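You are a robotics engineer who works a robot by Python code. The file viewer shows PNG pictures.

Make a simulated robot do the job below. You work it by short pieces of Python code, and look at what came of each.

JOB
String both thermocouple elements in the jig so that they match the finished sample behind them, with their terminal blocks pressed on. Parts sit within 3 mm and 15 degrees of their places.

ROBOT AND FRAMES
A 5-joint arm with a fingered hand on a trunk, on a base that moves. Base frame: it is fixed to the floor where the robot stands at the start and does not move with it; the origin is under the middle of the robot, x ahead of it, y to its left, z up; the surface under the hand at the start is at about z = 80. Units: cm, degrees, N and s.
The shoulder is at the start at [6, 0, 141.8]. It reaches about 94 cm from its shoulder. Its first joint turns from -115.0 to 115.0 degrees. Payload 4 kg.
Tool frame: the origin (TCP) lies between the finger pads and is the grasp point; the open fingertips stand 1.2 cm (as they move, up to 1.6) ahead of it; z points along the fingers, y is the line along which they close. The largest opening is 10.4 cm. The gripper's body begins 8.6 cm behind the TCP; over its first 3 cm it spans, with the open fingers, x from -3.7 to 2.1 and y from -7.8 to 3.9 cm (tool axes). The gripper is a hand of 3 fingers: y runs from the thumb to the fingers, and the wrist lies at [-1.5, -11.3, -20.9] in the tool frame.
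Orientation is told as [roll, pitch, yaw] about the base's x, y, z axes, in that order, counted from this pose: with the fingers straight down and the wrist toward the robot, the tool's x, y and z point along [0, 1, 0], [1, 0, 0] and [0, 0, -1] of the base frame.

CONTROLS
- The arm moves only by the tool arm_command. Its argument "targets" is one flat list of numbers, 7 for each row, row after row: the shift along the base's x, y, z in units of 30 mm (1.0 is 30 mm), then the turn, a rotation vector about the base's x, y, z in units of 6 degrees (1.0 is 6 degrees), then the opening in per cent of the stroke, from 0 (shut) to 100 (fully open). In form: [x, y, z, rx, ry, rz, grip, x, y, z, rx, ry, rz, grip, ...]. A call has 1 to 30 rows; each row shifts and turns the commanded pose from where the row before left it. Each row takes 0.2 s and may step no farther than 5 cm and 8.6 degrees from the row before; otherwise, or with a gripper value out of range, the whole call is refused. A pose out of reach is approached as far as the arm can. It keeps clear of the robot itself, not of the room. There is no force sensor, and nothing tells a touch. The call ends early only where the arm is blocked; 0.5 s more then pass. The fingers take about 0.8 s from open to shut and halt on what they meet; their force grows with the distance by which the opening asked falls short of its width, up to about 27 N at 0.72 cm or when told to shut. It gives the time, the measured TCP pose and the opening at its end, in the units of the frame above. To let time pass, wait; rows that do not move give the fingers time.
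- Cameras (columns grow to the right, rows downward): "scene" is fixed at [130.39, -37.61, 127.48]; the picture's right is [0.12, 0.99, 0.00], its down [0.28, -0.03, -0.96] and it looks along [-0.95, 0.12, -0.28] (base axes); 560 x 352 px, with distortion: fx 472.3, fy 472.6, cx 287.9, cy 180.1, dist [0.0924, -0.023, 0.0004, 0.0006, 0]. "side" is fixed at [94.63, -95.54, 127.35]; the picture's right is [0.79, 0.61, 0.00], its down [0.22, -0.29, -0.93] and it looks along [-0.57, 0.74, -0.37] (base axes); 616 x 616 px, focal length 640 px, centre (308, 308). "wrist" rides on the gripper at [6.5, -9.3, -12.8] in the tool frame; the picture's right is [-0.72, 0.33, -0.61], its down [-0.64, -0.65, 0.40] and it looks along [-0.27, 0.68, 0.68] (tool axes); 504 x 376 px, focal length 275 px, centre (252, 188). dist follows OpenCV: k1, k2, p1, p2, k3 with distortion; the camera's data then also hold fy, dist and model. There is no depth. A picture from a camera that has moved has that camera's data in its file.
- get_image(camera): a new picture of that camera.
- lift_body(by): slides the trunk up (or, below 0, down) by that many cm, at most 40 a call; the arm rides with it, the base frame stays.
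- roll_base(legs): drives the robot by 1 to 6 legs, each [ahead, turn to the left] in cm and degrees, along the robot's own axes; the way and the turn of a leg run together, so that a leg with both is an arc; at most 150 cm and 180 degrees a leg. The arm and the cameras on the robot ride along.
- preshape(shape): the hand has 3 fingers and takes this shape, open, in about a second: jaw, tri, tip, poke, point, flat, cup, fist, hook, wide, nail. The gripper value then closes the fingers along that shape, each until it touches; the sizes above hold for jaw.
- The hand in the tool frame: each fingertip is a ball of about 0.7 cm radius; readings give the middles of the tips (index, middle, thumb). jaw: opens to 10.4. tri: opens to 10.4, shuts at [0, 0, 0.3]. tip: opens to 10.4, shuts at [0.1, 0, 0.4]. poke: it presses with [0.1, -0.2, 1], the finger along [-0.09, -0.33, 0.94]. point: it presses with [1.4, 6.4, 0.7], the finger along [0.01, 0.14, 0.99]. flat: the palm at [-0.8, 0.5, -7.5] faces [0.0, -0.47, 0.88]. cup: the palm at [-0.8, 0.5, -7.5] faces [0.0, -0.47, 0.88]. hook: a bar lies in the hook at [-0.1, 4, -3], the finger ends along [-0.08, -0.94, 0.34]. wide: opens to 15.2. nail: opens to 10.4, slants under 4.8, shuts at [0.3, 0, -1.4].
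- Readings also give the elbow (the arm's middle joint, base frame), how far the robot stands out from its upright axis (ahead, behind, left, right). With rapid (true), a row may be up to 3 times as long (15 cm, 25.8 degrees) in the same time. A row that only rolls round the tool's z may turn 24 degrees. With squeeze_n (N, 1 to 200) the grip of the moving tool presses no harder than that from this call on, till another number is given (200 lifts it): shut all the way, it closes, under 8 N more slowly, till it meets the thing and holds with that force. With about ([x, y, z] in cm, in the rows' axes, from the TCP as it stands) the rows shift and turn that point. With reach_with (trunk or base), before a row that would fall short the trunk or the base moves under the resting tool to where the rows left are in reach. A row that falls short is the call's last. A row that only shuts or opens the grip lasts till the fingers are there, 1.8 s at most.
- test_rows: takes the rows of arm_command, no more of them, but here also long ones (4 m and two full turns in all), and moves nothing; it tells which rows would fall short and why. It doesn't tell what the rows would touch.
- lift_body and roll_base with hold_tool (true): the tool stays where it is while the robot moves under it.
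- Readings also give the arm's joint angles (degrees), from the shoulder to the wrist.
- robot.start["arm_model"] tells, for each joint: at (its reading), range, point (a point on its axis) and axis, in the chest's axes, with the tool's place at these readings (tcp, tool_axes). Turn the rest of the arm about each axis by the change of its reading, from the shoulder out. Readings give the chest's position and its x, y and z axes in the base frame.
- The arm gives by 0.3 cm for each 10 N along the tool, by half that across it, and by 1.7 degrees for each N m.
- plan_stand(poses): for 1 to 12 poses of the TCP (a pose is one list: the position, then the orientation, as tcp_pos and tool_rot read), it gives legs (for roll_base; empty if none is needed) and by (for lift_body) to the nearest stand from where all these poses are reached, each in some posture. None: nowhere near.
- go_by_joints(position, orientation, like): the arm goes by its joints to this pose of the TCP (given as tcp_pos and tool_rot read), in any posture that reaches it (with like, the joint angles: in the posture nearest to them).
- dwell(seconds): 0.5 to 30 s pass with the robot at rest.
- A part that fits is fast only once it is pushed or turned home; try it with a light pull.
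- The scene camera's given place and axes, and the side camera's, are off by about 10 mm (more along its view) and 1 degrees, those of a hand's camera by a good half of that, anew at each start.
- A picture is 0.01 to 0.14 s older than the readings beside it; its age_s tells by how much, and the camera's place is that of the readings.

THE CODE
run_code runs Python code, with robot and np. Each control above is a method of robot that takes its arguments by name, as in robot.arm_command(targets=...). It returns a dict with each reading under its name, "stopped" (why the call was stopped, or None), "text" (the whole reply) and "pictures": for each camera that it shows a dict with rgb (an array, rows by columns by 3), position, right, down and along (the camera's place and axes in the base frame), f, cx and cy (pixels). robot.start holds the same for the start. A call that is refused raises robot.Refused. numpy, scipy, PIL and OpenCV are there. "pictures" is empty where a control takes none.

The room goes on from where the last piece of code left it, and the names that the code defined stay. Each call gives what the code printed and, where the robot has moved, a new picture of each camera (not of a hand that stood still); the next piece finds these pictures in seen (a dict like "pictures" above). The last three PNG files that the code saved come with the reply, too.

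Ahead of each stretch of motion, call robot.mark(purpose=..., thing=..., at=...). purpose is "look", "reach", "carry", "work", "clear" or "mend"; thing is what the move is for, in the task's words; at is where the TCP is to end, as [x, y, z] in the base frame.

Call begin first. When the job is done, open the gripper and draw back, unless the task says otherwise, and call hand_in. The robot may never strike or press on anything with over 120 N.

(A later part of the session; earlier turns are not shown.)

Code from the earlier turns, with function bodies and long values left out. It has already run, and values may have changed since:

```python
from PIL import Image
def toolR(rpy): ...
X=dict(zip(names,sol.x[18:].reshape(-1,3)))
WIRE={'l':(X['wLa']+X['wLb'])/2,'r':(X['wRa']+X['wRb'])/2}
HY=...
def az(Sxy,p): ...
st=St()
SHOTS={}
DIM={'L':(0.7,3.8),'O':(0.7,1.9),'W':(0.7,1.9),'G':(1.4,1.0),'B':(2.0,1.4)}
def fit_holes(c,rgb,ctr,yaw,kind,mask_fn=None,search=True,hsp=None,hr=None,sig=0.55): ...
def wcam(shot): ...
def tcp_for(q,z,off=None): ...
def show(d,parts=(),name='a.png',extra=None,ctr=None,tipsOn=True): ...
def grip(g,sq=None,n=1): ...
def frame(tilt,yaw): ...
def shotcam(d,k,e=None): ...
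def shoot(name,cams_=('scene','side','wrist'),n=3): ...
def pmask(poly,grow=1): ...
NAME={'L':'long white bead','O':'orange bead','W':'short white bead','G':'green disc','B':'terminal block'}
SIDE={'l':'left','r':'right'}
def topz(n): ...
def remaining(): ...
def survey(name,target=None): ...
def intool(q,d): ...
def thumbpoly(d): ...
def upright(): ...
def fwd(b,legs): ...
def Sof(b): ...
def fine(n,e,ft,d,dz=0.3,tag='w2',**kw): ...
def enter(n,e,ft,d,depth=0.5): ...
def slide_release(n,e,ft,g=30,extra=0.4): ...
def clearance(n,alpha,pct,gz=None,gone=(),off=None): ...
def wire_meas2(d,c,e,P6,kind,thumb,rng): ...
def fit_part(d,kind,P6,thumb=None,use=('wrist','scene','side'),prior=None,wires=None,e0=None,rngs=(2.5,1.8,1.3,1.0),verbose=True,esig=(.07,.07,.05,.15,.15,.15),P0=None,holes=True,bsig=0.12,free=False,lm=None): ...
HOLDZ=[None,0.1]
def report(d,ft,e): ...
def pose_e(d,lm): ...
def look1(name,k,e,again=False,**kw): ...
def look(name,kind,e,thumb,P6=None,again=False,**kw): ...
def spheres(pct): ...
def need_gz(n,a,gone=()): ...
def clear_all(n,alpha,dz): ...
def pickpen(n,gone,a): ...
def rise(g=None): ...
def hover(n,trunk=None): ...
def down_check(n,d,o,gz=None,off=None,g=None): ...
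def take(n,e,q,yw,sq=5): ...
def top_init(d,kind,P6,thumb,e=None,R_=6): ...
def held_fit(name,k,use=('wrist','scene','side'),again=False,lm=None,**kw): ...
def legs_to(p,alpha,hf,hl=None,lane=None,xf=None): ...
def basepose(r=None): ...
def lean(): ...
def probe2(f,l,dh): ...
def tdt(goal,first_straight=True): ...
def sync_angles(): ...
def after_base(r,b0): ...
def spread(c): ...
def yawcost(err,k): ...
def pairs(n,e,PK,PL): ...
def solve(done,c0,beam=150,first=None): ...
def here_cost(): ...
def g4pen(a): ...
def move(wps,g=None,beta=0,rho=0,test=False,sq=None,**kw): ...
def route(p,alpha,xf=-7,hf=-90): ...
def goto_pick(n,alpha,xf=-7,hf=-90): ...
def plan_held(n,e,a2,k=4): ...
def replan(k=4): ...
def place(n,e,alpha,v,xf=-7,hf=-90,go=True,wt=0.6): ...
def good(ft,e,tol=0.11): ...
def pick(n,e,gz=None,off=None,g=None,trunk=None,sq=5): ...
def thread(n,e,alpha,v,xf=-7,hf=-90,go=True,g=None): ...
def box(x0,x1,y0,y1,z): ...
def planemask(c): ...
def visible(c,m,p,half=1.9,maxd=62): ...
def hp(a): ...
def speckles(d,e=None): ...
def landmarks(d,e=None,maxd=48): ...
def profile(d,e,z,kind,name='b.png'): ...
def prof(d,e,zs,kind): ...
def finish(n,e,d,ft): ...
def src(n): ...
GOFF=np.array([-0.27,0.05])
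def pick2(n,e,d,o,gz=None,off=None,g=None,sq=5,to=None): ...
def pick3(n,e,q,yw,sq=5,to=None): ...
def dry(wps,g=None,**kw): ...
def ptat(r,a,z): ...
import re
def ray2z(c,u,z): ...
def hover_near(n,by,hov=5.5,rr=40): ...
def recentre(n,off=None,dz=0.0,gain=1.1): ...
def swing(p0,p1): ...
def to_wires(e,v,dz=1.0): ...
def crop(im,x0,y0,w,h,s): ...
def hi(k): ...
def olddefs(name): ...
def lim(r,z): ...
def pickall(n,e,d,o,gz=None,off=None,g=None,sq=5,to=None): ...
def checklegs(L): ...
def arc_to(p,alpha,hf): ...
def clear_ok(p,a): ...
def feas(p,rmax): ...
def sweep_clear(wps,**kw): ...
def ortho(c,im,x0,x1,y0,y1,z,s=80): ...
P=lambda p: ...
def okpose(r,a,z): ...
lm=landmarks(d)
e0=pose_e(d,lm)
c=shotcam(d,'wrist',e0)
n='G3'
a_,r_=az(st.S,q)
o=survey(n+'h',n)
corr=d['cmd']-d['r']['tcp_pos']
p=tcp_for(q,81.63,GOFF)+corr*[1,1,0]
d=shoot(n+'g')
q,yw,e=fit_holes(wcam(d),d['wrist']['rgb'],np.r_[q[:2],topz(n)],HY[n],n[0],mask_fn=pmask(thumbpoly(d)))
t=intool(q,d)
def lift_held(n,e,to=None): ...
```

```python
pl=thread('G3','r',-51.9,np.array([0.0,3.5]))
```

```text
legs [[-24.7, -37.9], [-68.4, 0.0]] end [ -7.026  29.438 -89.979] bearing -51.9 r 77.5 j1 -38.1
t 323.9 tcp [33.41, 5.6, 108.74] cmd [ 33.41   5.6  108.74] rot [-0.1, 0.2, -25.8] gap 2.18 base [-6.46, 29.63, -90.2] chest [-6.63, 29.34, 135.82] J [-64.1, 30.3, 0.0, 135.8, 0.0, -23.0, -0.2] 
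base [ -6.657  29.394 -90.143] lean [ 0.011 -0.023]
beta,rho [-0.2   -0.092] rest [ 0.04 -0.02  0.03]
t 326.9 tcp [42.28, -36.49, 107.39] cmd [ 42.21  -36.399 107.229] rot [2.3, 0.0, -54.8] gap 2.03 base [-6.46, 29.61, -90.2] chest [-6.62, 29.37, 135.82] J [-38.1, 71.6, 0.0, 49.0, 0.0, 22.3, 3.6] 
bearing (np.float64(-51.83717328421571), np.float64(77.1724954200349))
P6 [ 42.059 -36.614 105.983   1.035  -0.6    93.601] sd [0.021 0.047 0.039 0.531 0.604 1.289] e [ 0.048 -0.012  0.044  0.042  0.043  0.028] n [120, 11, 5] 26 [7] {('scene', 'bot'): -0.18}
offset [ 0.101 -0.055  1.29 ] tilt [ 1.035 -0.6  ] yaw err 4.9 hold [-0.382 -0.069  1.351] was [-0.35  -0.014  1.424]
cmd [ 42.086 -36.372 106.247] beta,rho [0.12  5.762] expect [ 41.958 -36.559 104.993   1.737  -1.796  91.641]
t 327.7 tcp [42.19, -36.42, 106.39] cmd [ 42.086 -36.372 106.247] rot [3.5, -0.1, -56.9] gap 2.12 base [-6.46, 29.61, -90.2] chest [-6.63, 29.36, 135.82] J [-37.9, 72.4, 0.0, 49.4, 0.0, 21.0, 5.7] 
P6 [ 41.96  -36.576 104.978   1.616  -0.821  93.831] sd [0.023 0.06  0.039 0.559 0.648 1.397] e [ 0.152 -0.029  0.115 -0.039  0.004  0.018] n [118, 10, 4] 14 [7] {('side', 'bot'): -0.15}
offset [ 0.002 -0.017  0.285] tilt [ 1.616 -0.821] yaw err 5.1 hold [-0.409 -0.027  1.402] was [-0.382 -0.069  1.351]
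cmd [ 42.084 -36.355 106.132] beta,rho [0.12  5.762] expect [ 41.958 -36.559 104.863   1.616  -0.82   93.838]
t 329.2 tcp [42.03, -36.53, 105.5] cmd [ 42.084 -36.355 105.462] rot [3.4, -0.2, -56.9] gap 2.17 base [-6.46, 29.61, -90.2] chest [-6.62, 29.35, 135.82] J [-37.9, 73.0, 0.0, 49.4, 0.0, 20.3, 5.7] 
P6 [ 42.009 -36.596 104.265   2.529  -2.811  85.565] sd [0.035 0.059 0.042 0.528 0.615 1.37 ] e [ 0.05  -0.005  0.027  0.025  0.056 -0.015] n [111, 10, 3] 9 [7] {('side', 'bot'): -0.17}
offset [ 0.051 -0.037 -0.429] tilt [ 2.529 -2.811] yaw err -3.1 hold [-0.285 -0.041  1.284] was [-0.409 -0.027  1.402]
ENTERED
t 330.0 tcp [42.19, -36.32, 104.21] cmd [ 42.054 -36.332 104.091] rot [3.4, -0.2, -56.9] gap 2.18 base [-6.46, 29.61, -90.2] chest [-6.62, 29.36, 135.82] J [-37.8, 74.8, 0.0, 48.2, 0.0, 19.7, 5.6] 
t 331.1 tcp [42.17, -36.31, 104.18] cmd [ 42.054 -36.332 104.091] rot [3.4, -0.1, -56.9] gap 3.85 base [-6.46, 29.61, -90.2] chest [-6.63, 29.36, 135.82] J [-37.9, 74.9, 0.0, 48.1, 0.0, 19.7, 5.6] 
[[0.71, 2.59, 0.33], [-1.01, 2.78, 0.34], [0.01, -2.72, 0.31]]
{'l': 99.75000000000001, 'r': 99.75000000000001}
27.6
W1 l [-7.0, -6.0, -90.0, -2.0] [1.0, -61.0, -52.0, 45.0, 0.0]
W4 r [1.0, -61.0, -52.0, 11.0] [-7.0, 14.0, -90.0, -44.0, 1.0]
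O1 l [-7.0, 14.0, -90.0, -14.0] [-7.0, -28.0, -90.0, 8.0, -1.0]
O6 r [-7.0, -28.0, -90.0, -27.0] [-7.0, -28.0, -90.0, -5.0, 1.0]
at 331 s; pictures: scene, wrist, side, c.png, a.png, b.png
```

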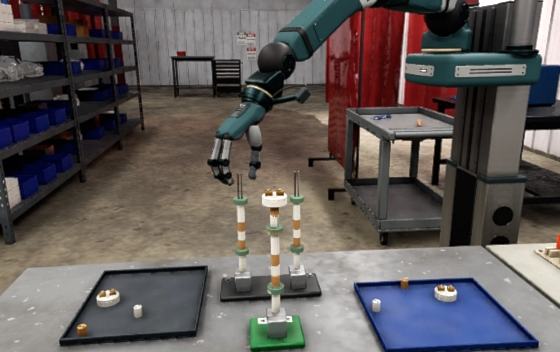

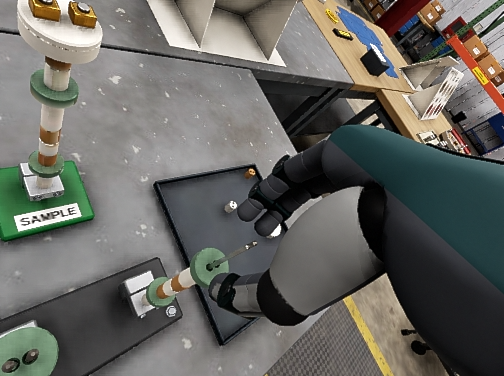

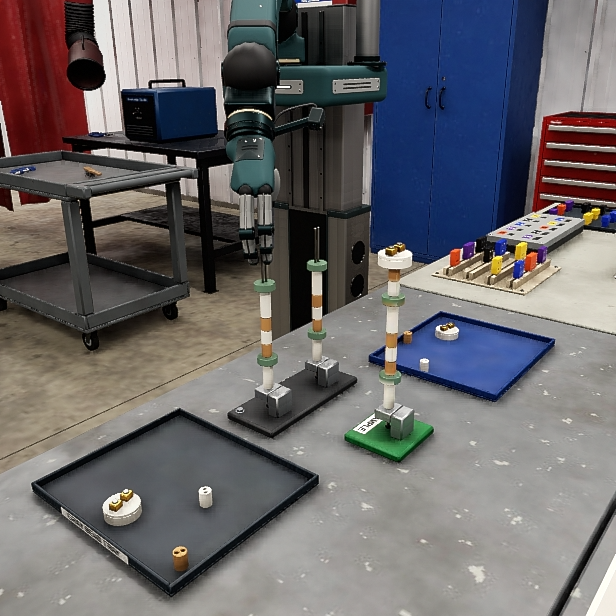

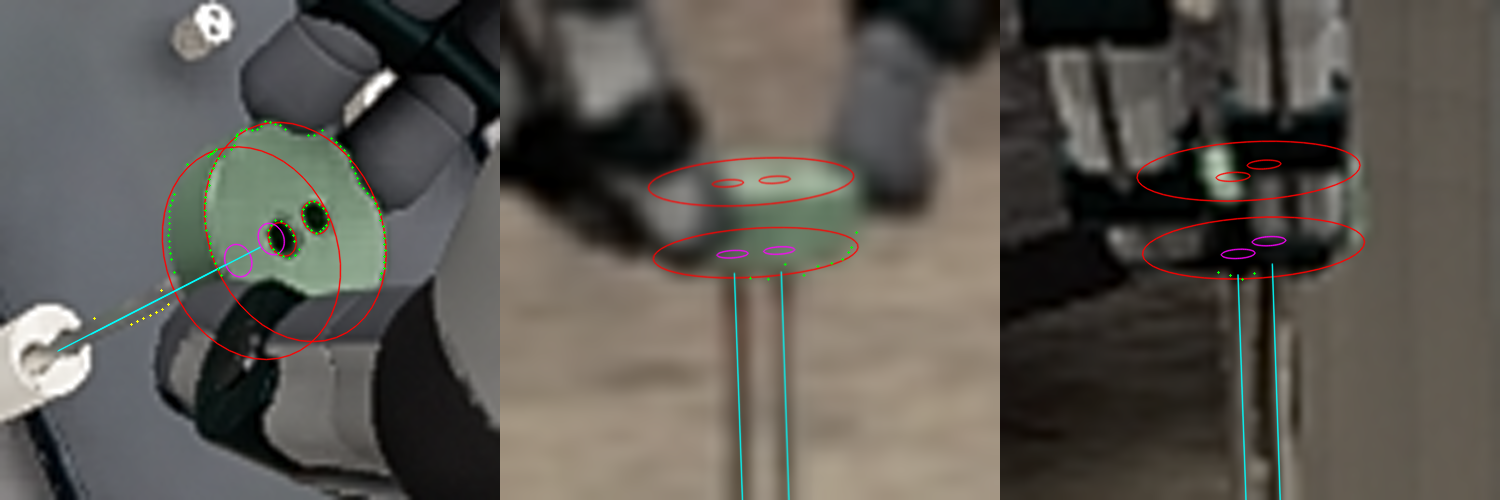

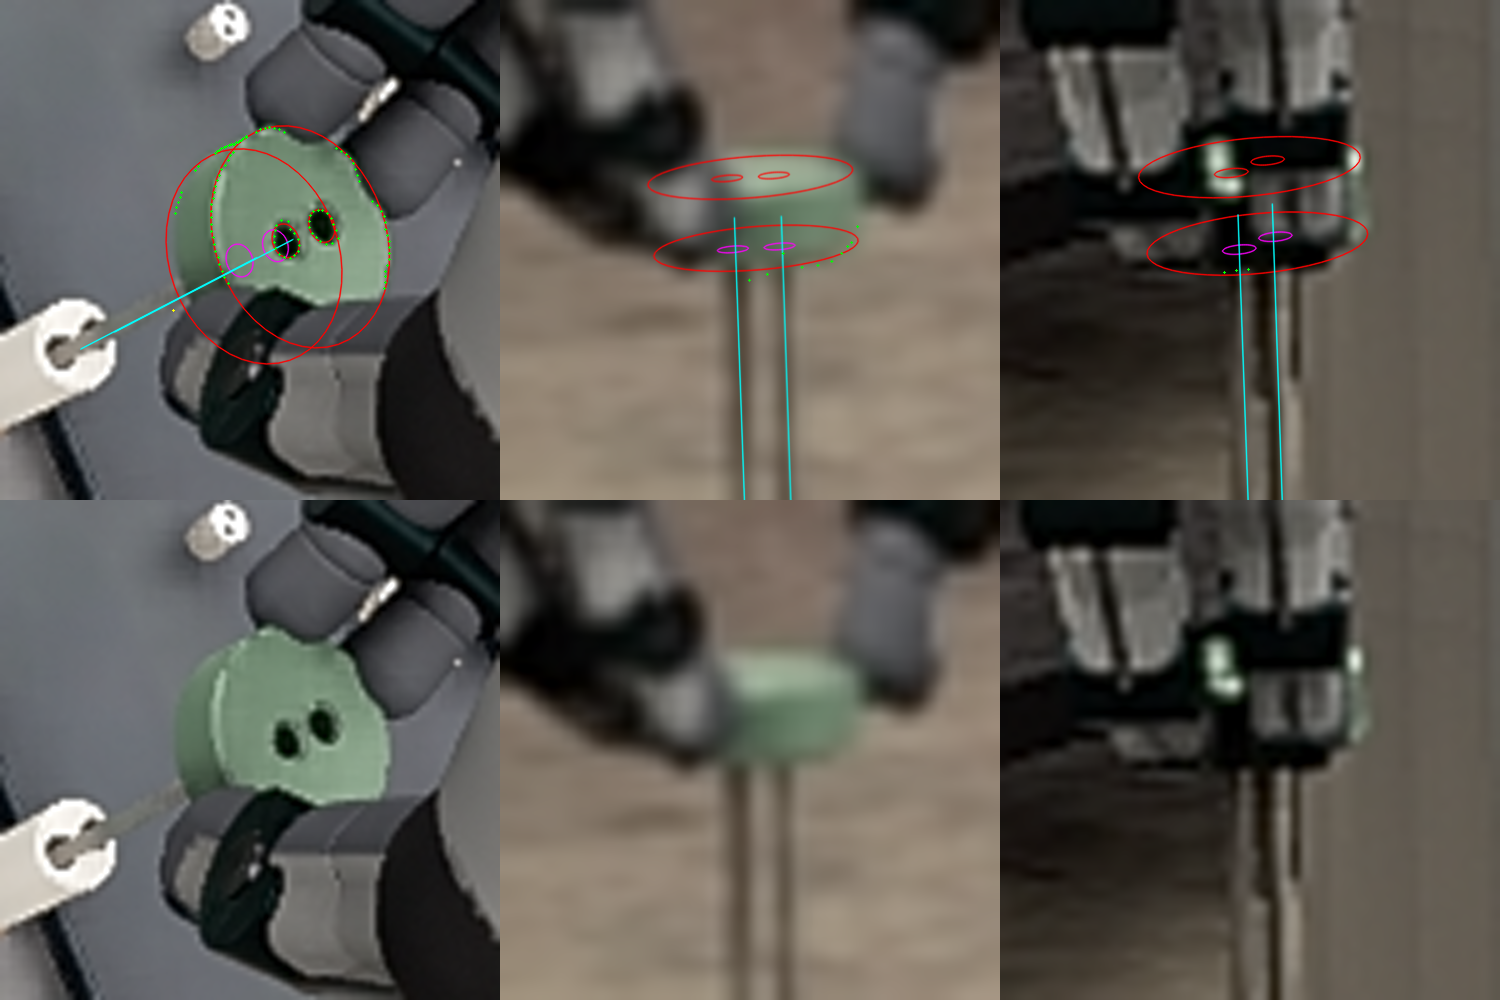

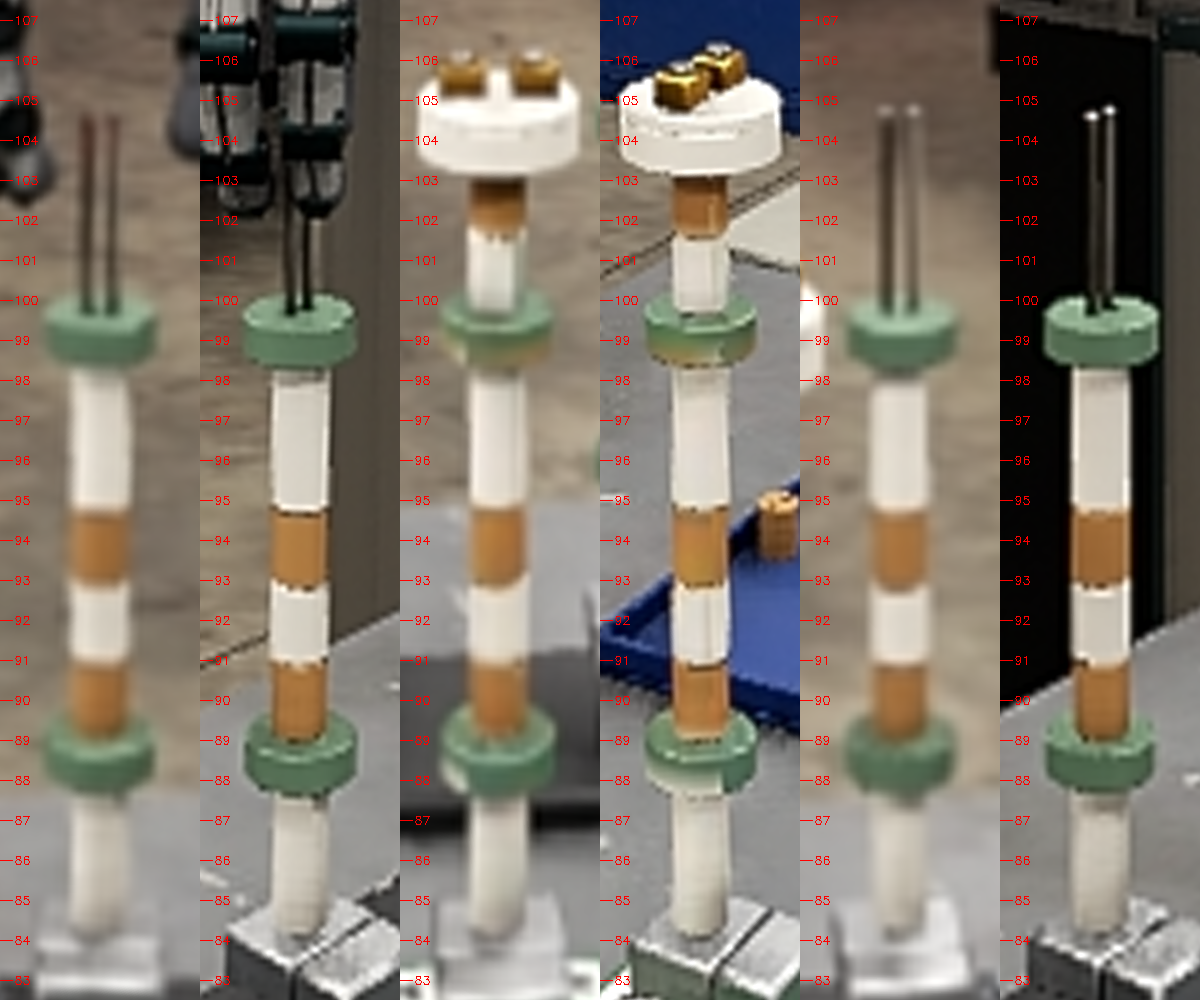

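```python
print([(a,gz,clearance('W1',a,21,gz)['rim']) for a in (-2,0,2) for gz in (-0.15,0.0)])
def take2(n,e,q,yw,sq=5,to=None,gapmax=None):
    k=n[0]; d0=SHOTS[n+'g']; R=toolR(d0['r']['tool_rot'])
    st.hold=(intool(q-[0,0,DIM[k][1]],d0),R.T@frame((0,0),yw)); print('hold before closing',st.hold[0])
    r=grip(0,sq); ft_=np.array(r['fingertips'])
    if k in 'OW' and (ft_[:2,1].mean()-ft_[2,1])>2.6: print('fingers not home'); return None
    return lift_held(n,e,to)
pick3=take2
goto_pick('W1',-1.5)
d,o=hover('W1'); print(o['W1'])
res=pickall('W1','l',d,o,gz=-0.05)
```

```text
[(-2, -0.15, 0.03), (-2, 0.0, 0.13), (0, -0.15, 0.06), (0, 0.0, 0.16), (2, -0.15, 0.1), (2, 0.0, 0.19)]
t 331.9 tcp [42.01, -36.37, 108.7] cmd [ 42.054 -36.332 108.5  ] rot [0.0, -0.1, -52.0] gap 3.85 base [-6.46, 29.61, -90.2] chest [-6.63, 29.36, 135.82] J [-38.1, 69.7, 0.0, 50.5, 0.0, 22.7, 0.0] 
legs [[35.5, -0.1]] end [ -6.763  -6.126 -90.22 ] bearing -1.5 r 59.9 j1 -88.7
t 334.5 tcp [41.62, -71.86, 108.59] cmd [ 41.62 -71.86 108.59] rot [-0.1, 0.0, -52.3] gap 3.85 base [-6.61, -5.93, -90.0] chest [-6.7, -5.83, 135.82] J [-38.1, 69.8, 0.0, 50.3, 0.0, 22.9, 0.1] 
base [ -6.741  -5.749 -90.378] lean [ 0.017 -0.034]
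beta,rho [-0.    -0.025] rest [ 0.052 -0.067  0.061]
t 339.5 tcp [53.07, -11.94, 87.85] cmd [ 53.211 -12.08   87.764] rot [-0.1, 0.0, -1.6] gap 2.82 base [-6.61, -5.92, -90.0] chest [-6.77, -5.82, 135.88] J [-88.8, 74.8, 0.0, 86.7, 0.0, -18.5, -0.1] 
{'W1': ([-0.02, -0.01], 41.2, 0.07)}
(array([ 53.13 , -12.197,  82.257]), np.float64(41.19867277900635), np.float64(0.06946781149036245), np.float64(20.775992294974266))
clearance {'rim': 0.1, 'O1': 7.93, 'B1': 9.0}
t 341.1 tcp [53.3, -12.09, 82.19] cmd [ 53.245 -12.233  82.216] rot [-0.2, 0.0, -1.6] gap 2.11 base [-6.61, -5.92, -90.0] chest [-6.76, -5.81, 135.88] J [-88.6, 84.1, 0.0, 77.8, 0.0, -18.9, -0.2] 
part in tool [-0.156 -0.092  0.025] yaw 40.5 err 0.08
hold before closing [-0.151 -0.094  1.925]
t 342.2 tcp [53.3, -12.06, 82.2] cmd [ 53.245 -12.233  82.216] rot [-0.2, 0.0, -1.6] gap 0.61 base [-6.61, -5.92, -90.0] chest [-6.76, -5.8, 135.88] J [-88.6, 84.0, 0.0, 77.9, 0.0, -19.0, -0.2] 
[[0.59, 1.0, 0.41], [-1.14, 0.69, 0.51], [0.0, -1.34, 0.2]]
t 344.8 tcp [53.15, -12.08, 109.56] cmd [ 53.245 -12.233 109.425] rot [-0.2, -0.1, -1.6] gap 0.44 base [-6.61, -5.92, -90.0] chest [-6.79, -5.82, 135.88] J [-88.6, 43.3, 0.0, 103.4, 0.0, -3.8, -0.2] 
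top shift [ 0.288 -0.261  0.   ] dyaw 12 score 1145
P6 [ 53.139 -12.322 107.799   0.992   1.19   42.406] sd [0.044 0.05  0.035 0.653 0.931 1.981] e [-0.097 -0.024  0.063  0.051 -0.027  0.028] n [84, 9, 16] None [15] {('scene', 'bot'): -0.16, ('side', 'bot'): -0.31}
hold [-0.215  0.     1.738] tilt [0.992 1.19 ] yaw change in grip 1.9 needed bearing 44.6
upright [ 1.259 -1.652] bearing 43.244298788954865
[(24.9, [1.0, -57.0, -52.0], 42.4), (25.6, [0.8, -56.0, -61.0], 41.3), (26.4, [-7.0, -62.0, -60.0], 40.7), (29.5, [-7.0, -60.0, -40.0], 39.3)]
W4 r [1.0, -57.0, -52.0, 6.0] [-7.0, 21.0, -90.0, -48.0, 2.0]
O1 l [-7.0, 21.0, -90.0, -21.0] [-7.0, -23.0, -90.0, 2.0, 1.0]
O6 r [-7.0, -23.0, -90.0, -31.0] [-7.0, -23.0, -90.0, -11.0, -1.0]
B2 r [-7.0, -23.0, -90.0, -35.0] [-7.0, 19.0, -90.0, -47.0, 1.0]
at 345 s; pictures: scene, wrist, side, b.png, a.png
```

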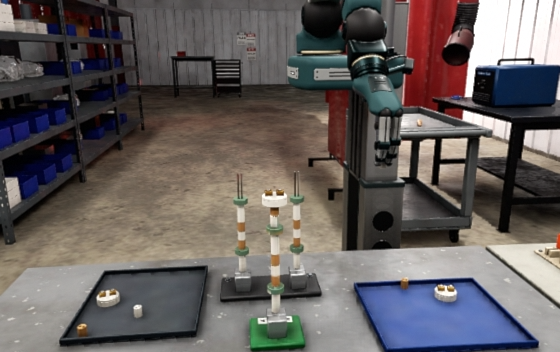

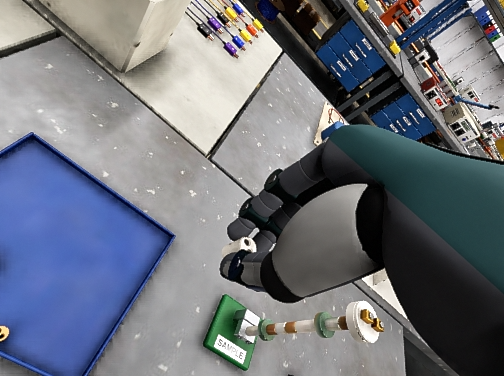

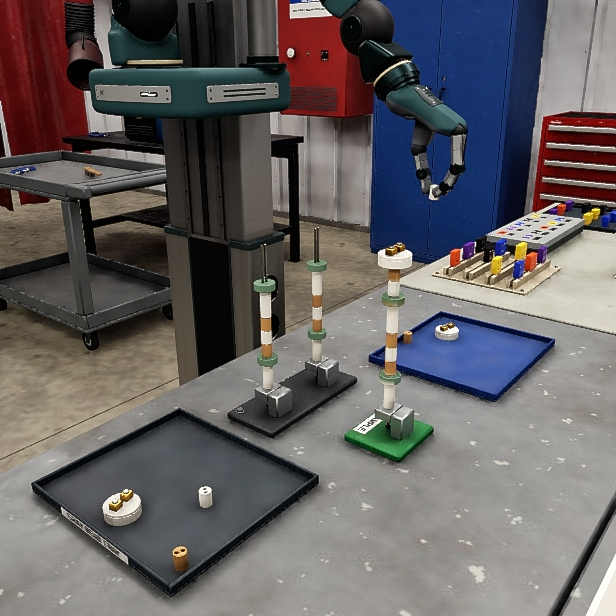

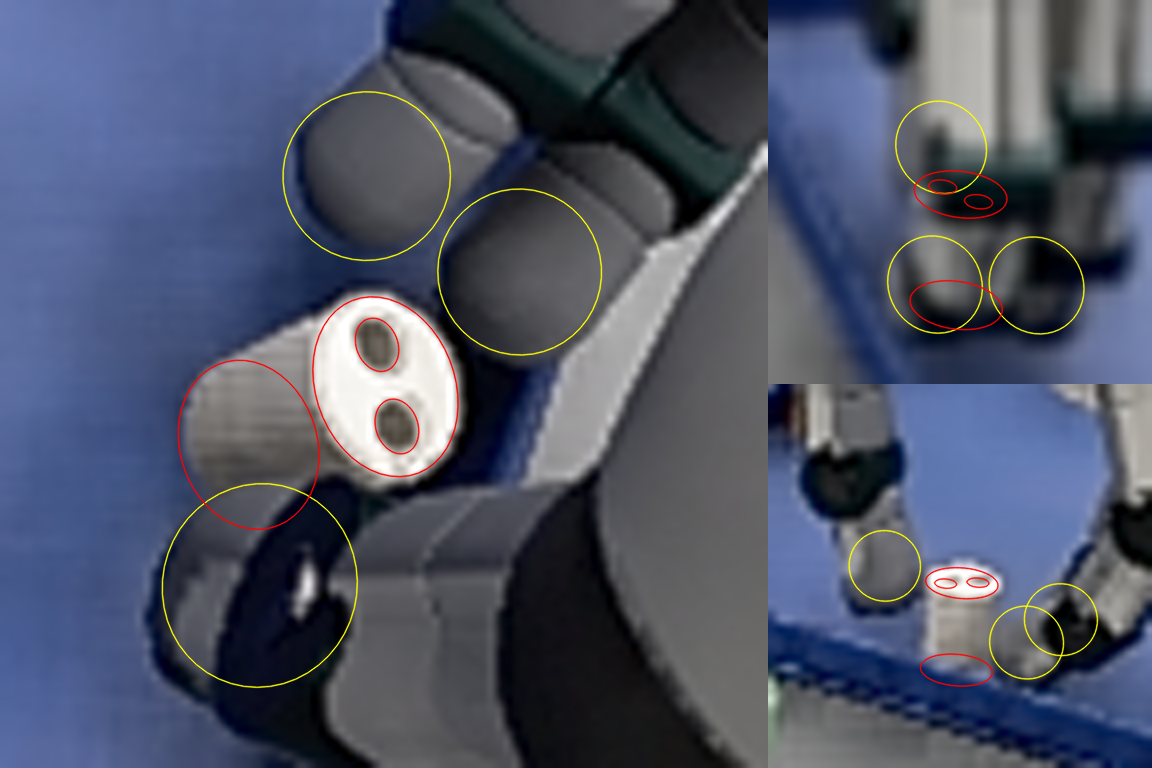

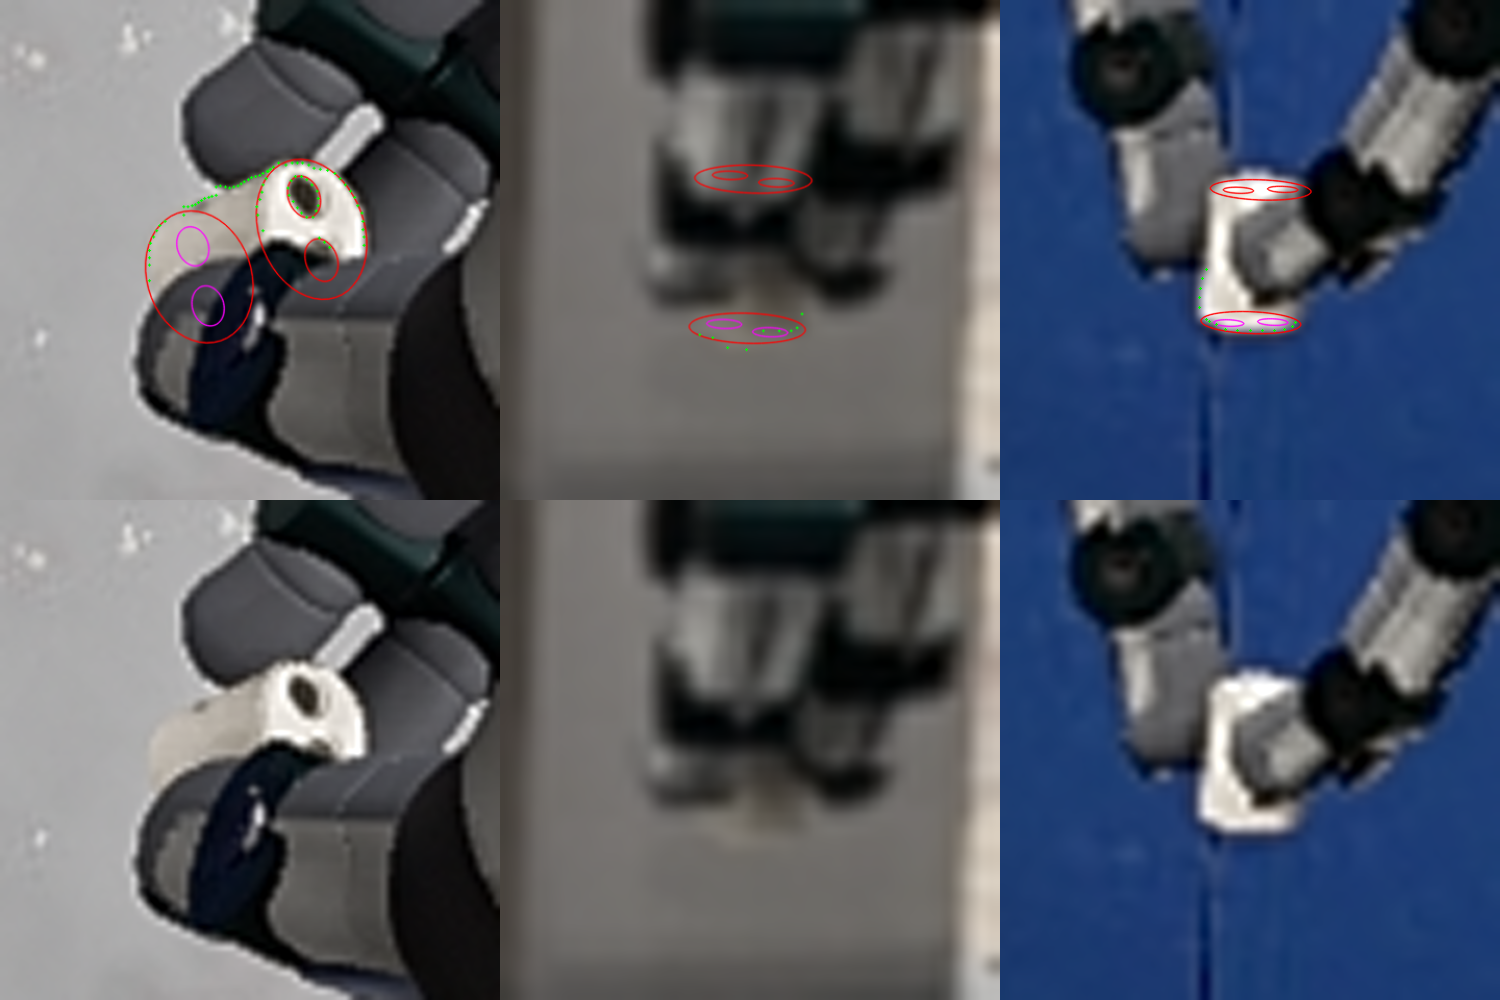

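```python
pl=thread('W1','l',44.2,np.array([0.6,-0.8]),xf=1.0,hf=-52)
```

```text
legs [[30.2, 0.2], [25.0, 38.2]] end [  1.018 -59.232 -51.967] bearing 44.2 r 53.6 j1 -96.1
t 348.9 tcp [52.07, -27.21, 109.44] cmd [ 52.07 -27.21 109.44] rot [-0.1, 0.0, 36.6] gap 0.44 base [1.02, -58.85, -51.9] chest [1.01, -59.34, 135.89] J [-88.6, 43.4, 0.0, 103.4, 0.0, -3.8, -0.2] 
base [  0.942 -59.34  -52.116] lean [0.029 0.   ]
beta,rho [ 0.    -0.167] rest [-0. -0. -0.]
t 350.5 tcp [41.81, -25.25, 107.4] cmd [ 41.934 -25.395 107.532] rot [-0.4, -0.4, 45.0] gap 0.44 base [1.02, -58.84, -51.8] chest [1.0, -59.31, 135.99] J [-96.5, 40.1, 0.0, 116.8, 0.0, -14.3, -0.7] 
bearing (np.float64(44.487511115868195), np.float64(53.69342710262261))
P6 [ 41.941 -25.479 105.814  -0.118   3.935 100.898] sd [0.037 0.019 0.035 0.584 0.781 2.24 ] e [-0.078  0.13   0.004 -0.009 -0.093 -0.007] n [81, 7, 15] 49 ['O1', 9] {('wrist', 'top'): -0.33}
offset [-0.168  0.064  1.119] tilt [-0.118  3.935] yaw err 12.2 hold [-0.181 -0.023  1.711] was [-0.215  0.     1.738]
PAUSED
at 350 s; pictures: scene, wrist, side, a.png
```

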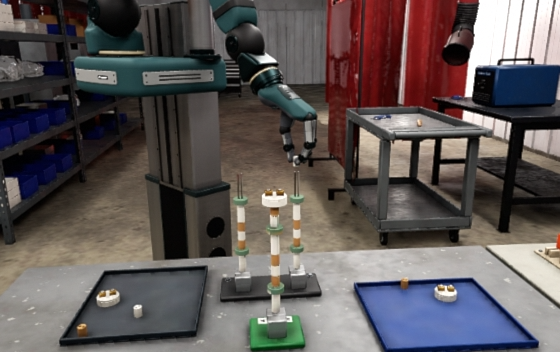

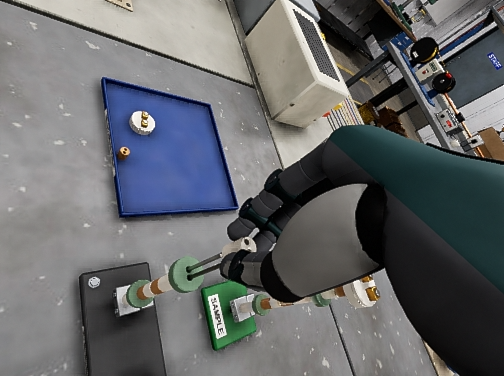

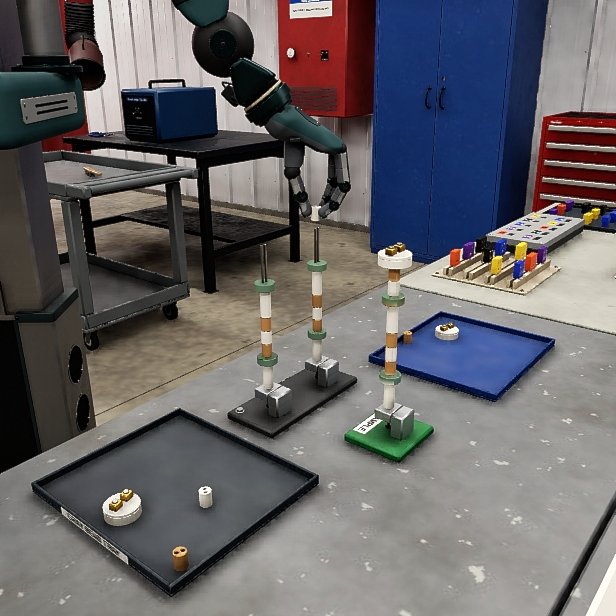

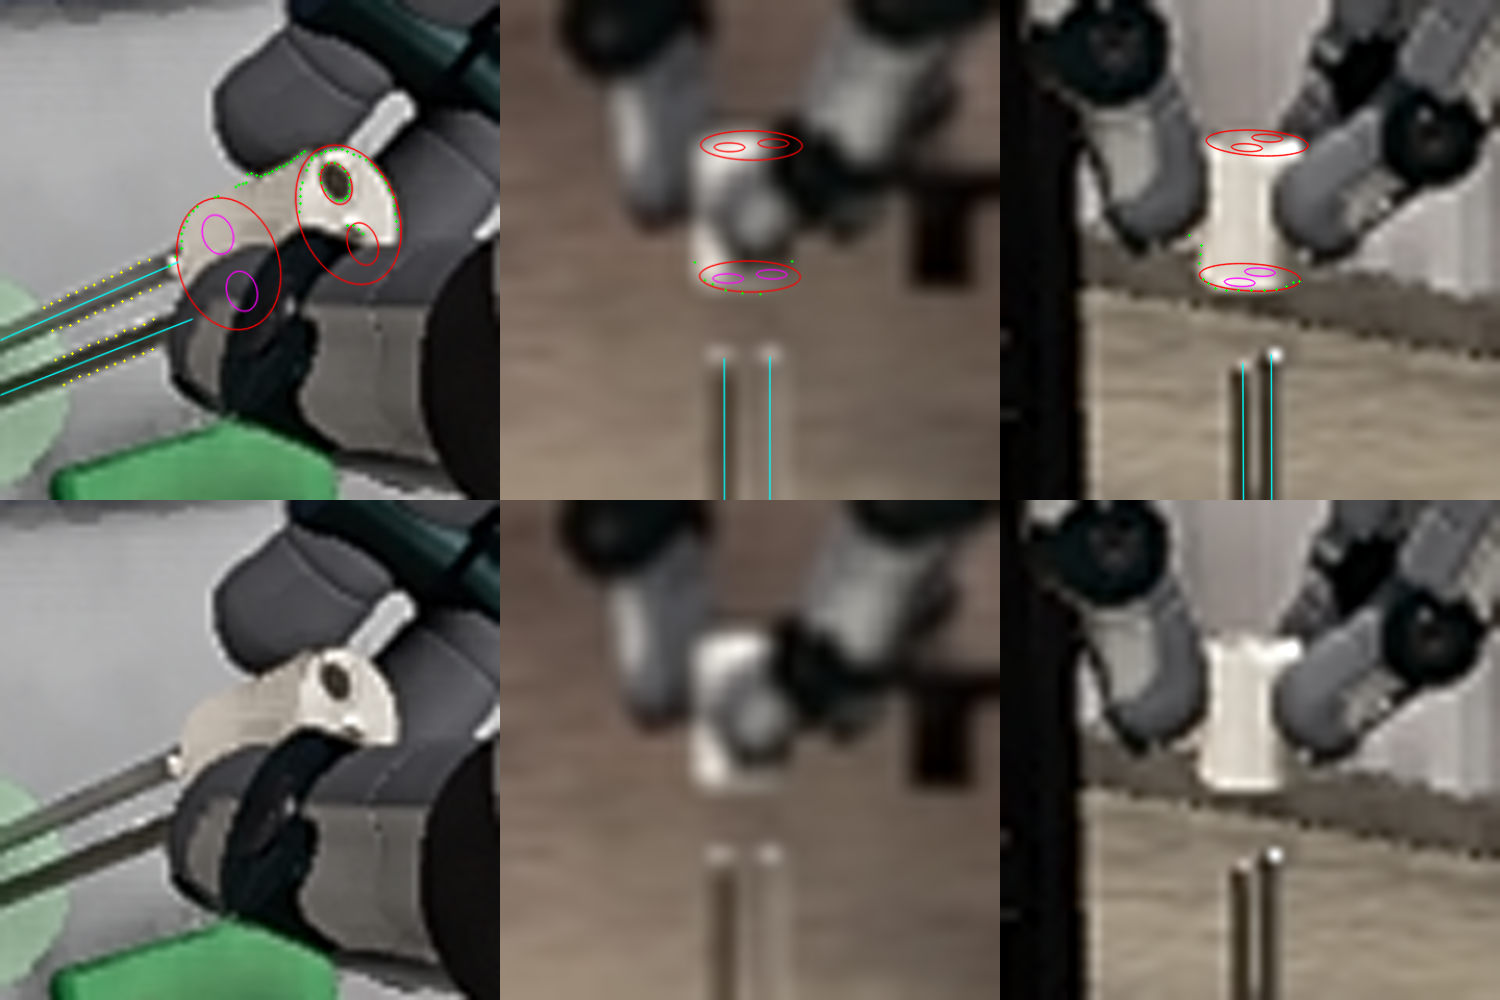

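```python
Image.fromarray(np.hstack([crop(SHOTS[k]['wrist']['rgb'],220,222,264,266,11,None,1.5) for k in ('W1g','W1u','W1w')])).save('b.png')
a_=np.asarray(SHOTS['W1u']['wrist']['rgb'],np.float32).mean(2); b_=np.asarray(SHOTS['W1w']['wrist']['rgb'],np.float32).mean(2)
def holec(im,c0):
    x,y=c0; yy,xx=np.mgrid[y-4:y+5,x-4:x+5]; w=im[y-4:y+5,x-4:x+5]; top=np.percentile(w,80); ww=np.clip(top*0.8-w,0,None)*(np.hypot(xx-x,yy-y)<3.6); return (ww*xx).sum()/ww.sum(),(ww*yy).sum()/ww.sum()
d,ft=look1('W1w','W','l',again=True,prior=(.3,.3,.15,1.2,1.2,1.2)); st.cur=(d,ft)
```

```text
P6 [ 41.994 -25.498 105.802  -0.937   0.987  88.919] sd [0.038 0.018 0.035 0.563 0.8   1.057] e [-0.069  0.131  0.006 -0.012 -0.075 -0.006] n [76, 7, 15] 49 ['O1', 9] {('wrist', 'top'): -0.18, ('side', 'side'): 0.15}
offset [-0.116  0.045  1.106] tilt [-0.937  0.987] yaw err 0.2 hold [-0.227 -0.006  1.725] was [-0.215  0.     1.738]
at 350 s; pictures: b.png, a.png
```

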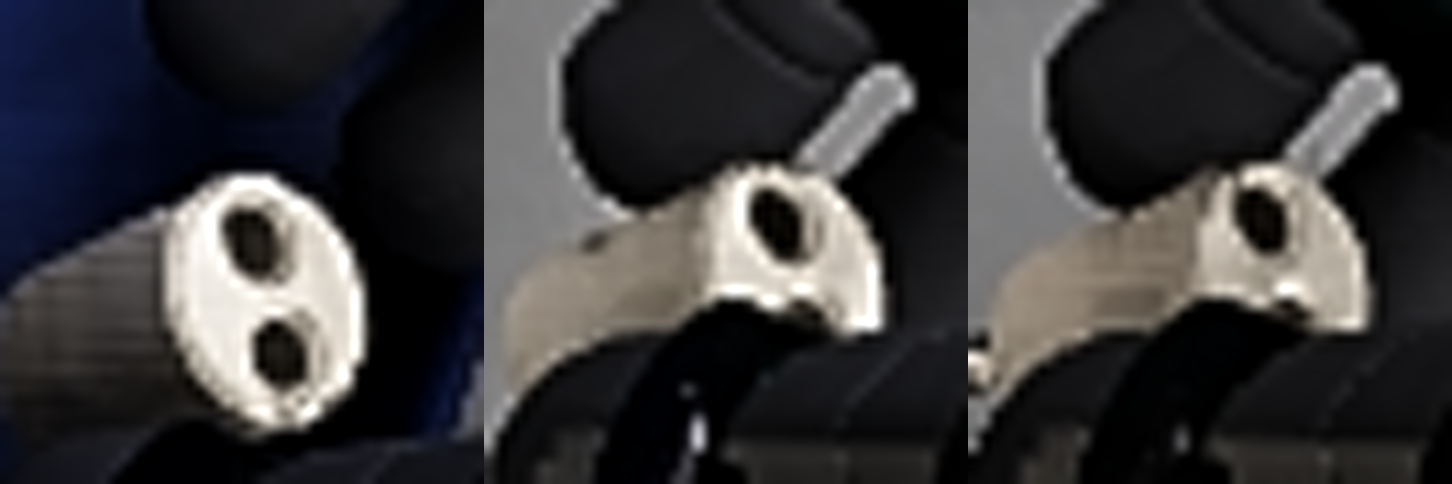

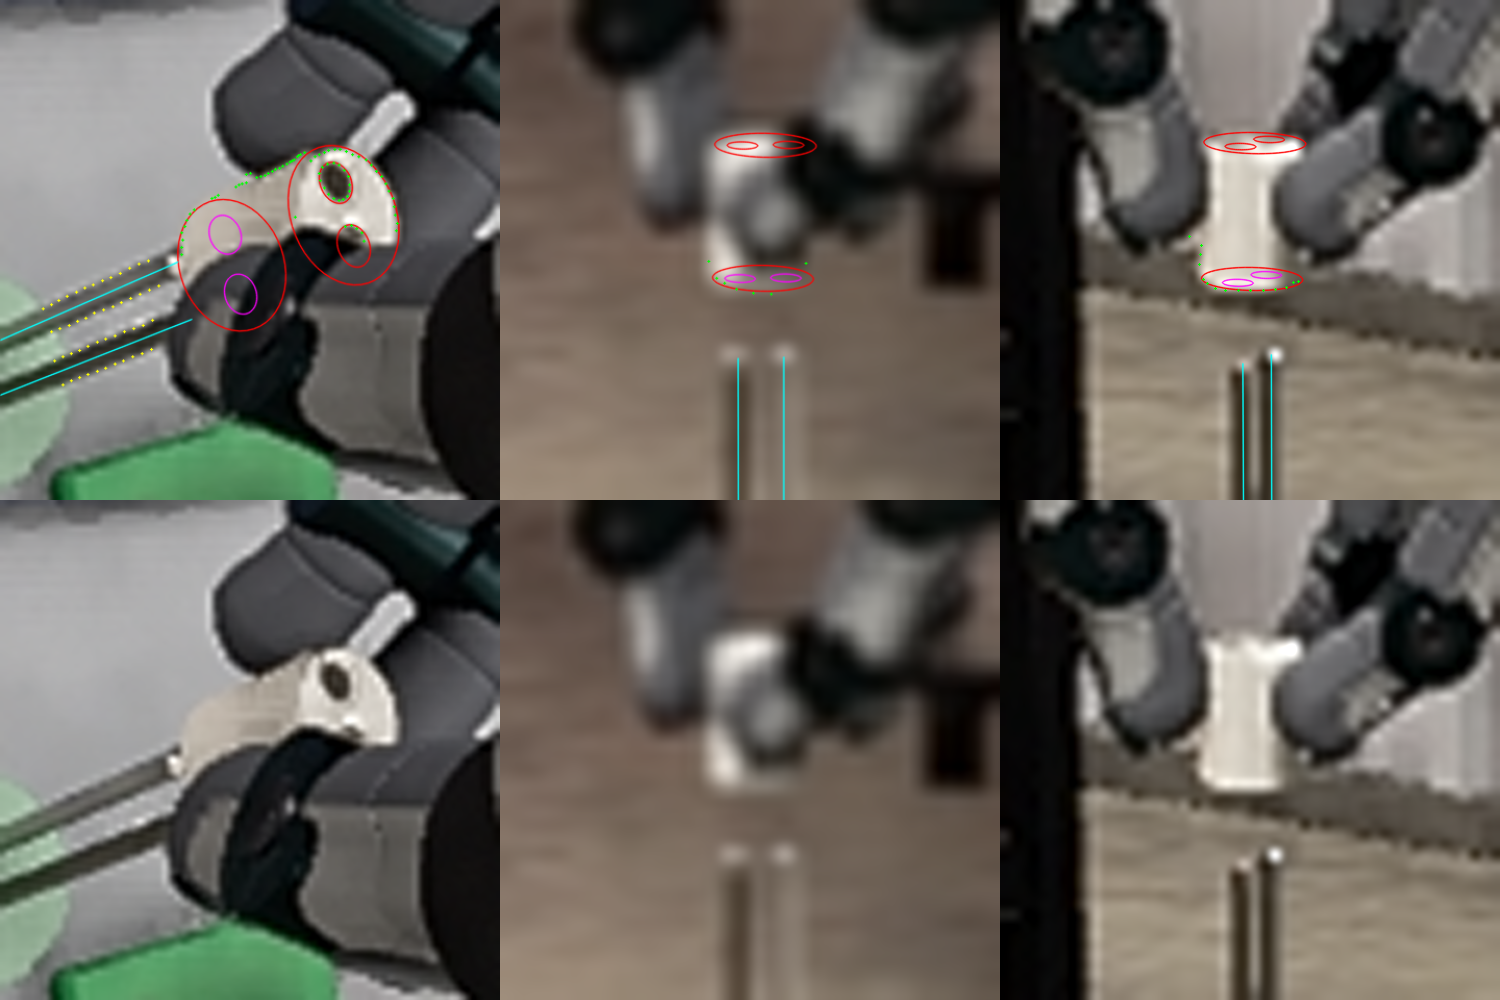

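```python
look_raw=look; look1_raw=look1
def look(name,kind,e,thumb,P6=None,again=False,**kw):
    if kind in 'OW': kw.setdefault('prior',(.3,.3,.15,1.3,1.3,1.8))
    return look_raw(name,kind,e,thumb,P6,again,**kw)
def look1(name,k,e,again=False,**kw):
    if k in 'OW': kw.setdefault('prior',(.3,.3,.15,1.3,1.3,2.0))
    return look1_raw(name,k,e,again,**kw)
d,ft=fine('W1','l',ft,d,wt=0.6); st.cur=(d,ft)
if good(ft,'l',0.13): pl=finish('W1','l',d,ft)
```

```text
cmd [ 42.026 -25.463 106.725] beta,rho [ 1.709 -0.787] expect [ 42.109 -25.544 104.996  -0.153   0.202  88.787]
t 351.3 tcp [42.1, -25.4, 106.57] cmd [ 42.026 -25.463 106.725] rot [-0.6, -1.6, 45.1] gap 0.44 base [1.02, -58.84, -51.8] chest [1.03, -59.3, 135.99] J [-96.5, 41.3, 0.0, 117.2, 0.0, -17.0, -0.8] 
P6 [ 42.148 -25.494 104.987   0.772   1.73   91.265] sd [0.037 0.019 0.035 0.584 0.765 1.48 ] e [-0.018  0.037  0.071 -0.035 -0.019  0.018] n [81, 9, 16] 40 ['O1', 9] {('wrist', 'top'): -0.35, ('side', 'bot'): -0.21}
offset [0.039 0.049 0.292] tilt [0.772 1.73 ] yaw err 2.6 hold [-0.227  0.028  1.762] was [-0.227 -0.006  1.725]
cmd [ 41.987 -25.512 106.603] beta,rho [ 1.709 -0.787] expect [ 42.109 -25.544 104.866   0.772   1.73   91.257]
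t 352.5 tcp [42.09, -25.41, 105.92] cmd [ 41.987 -25.512 105.933] rot [-0.6, -1.6, 45.1] gap 0.44 base [1.0, -58.82, -51.8] chest [1.03, -59.28, 135.99] J [-96.4, 42.4, 0.0, 116.9, 0.0, -17.9, -0.8] 
P6 [ 42.127 -25.547 104.265  -0.644   0.171  90.661] sd [0.036 0.019 0.035 0.578 0.729 1.33 ] e [ 0.048  0.061  0.015 -0.1   -0.055  0.146] n [86, 7, 16] 25 ['O1', 9] {('side', 'bot'): -0.16}
offset [ 0.017 -0.004 -0.431] tilt [-0.644  0.171] yaw err 2.0 hold [-0.239 -0.009  1.716] was [-0.227  0.028  1.762]
ENTERED
t 353.9 tcp [41.84, -25.47, 104.09] cmd [ 41.977 -25.51  104.064] rot [-0.6, -1.7, 45.1] gap 0.44 base [1.0, -58.81, -51.8] chest [1.02, -59.29, 135.99] J [-96.5, 45.4, 0.0, 116.0, 0.0, -20.0, -0.8] 
t 355.1 tcp [41.8, -25.45, 104.07] cmd [ 41.977 -25.51  104.064] rot [-0.6, -1.6, 45.1] gap 2.97 base [1.0, -58.81, -51.8] chest [1.01, -59.27, 135.99] J [-96.5, 45.4, 0.0, 116.0, 0.0, -20.0, -0.8] 
[[0.71, 2.21, 0.4], [-1.07, 2.31, 0.34], [0.0, -2.4, 0.3]]
{'l': 101.65000000000002, 'r': 99.75000000000001}
18.4
W4 r [1.0, -59.0, -52.0, 8.0] [-7.0, 18.0, -90.0, -46.0, 1.0]
O1 l [-7.0, 18.0, -90.0, -18.0] [-7.0, -25.0, -90.0, 5.0, 0.0]
O6 r [-7.0, -25.0, -90.0, -29.0] [-7.0, -25.0, -90.0, -8.0, 0.0]
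B2 r [-7.0, -25.0, -90.0, -33.0] [-7.0, 16.0, -90.0, -45.0, 1.0]
at 355 s; pictures: scene, wrist, side, a.png, b.png
```

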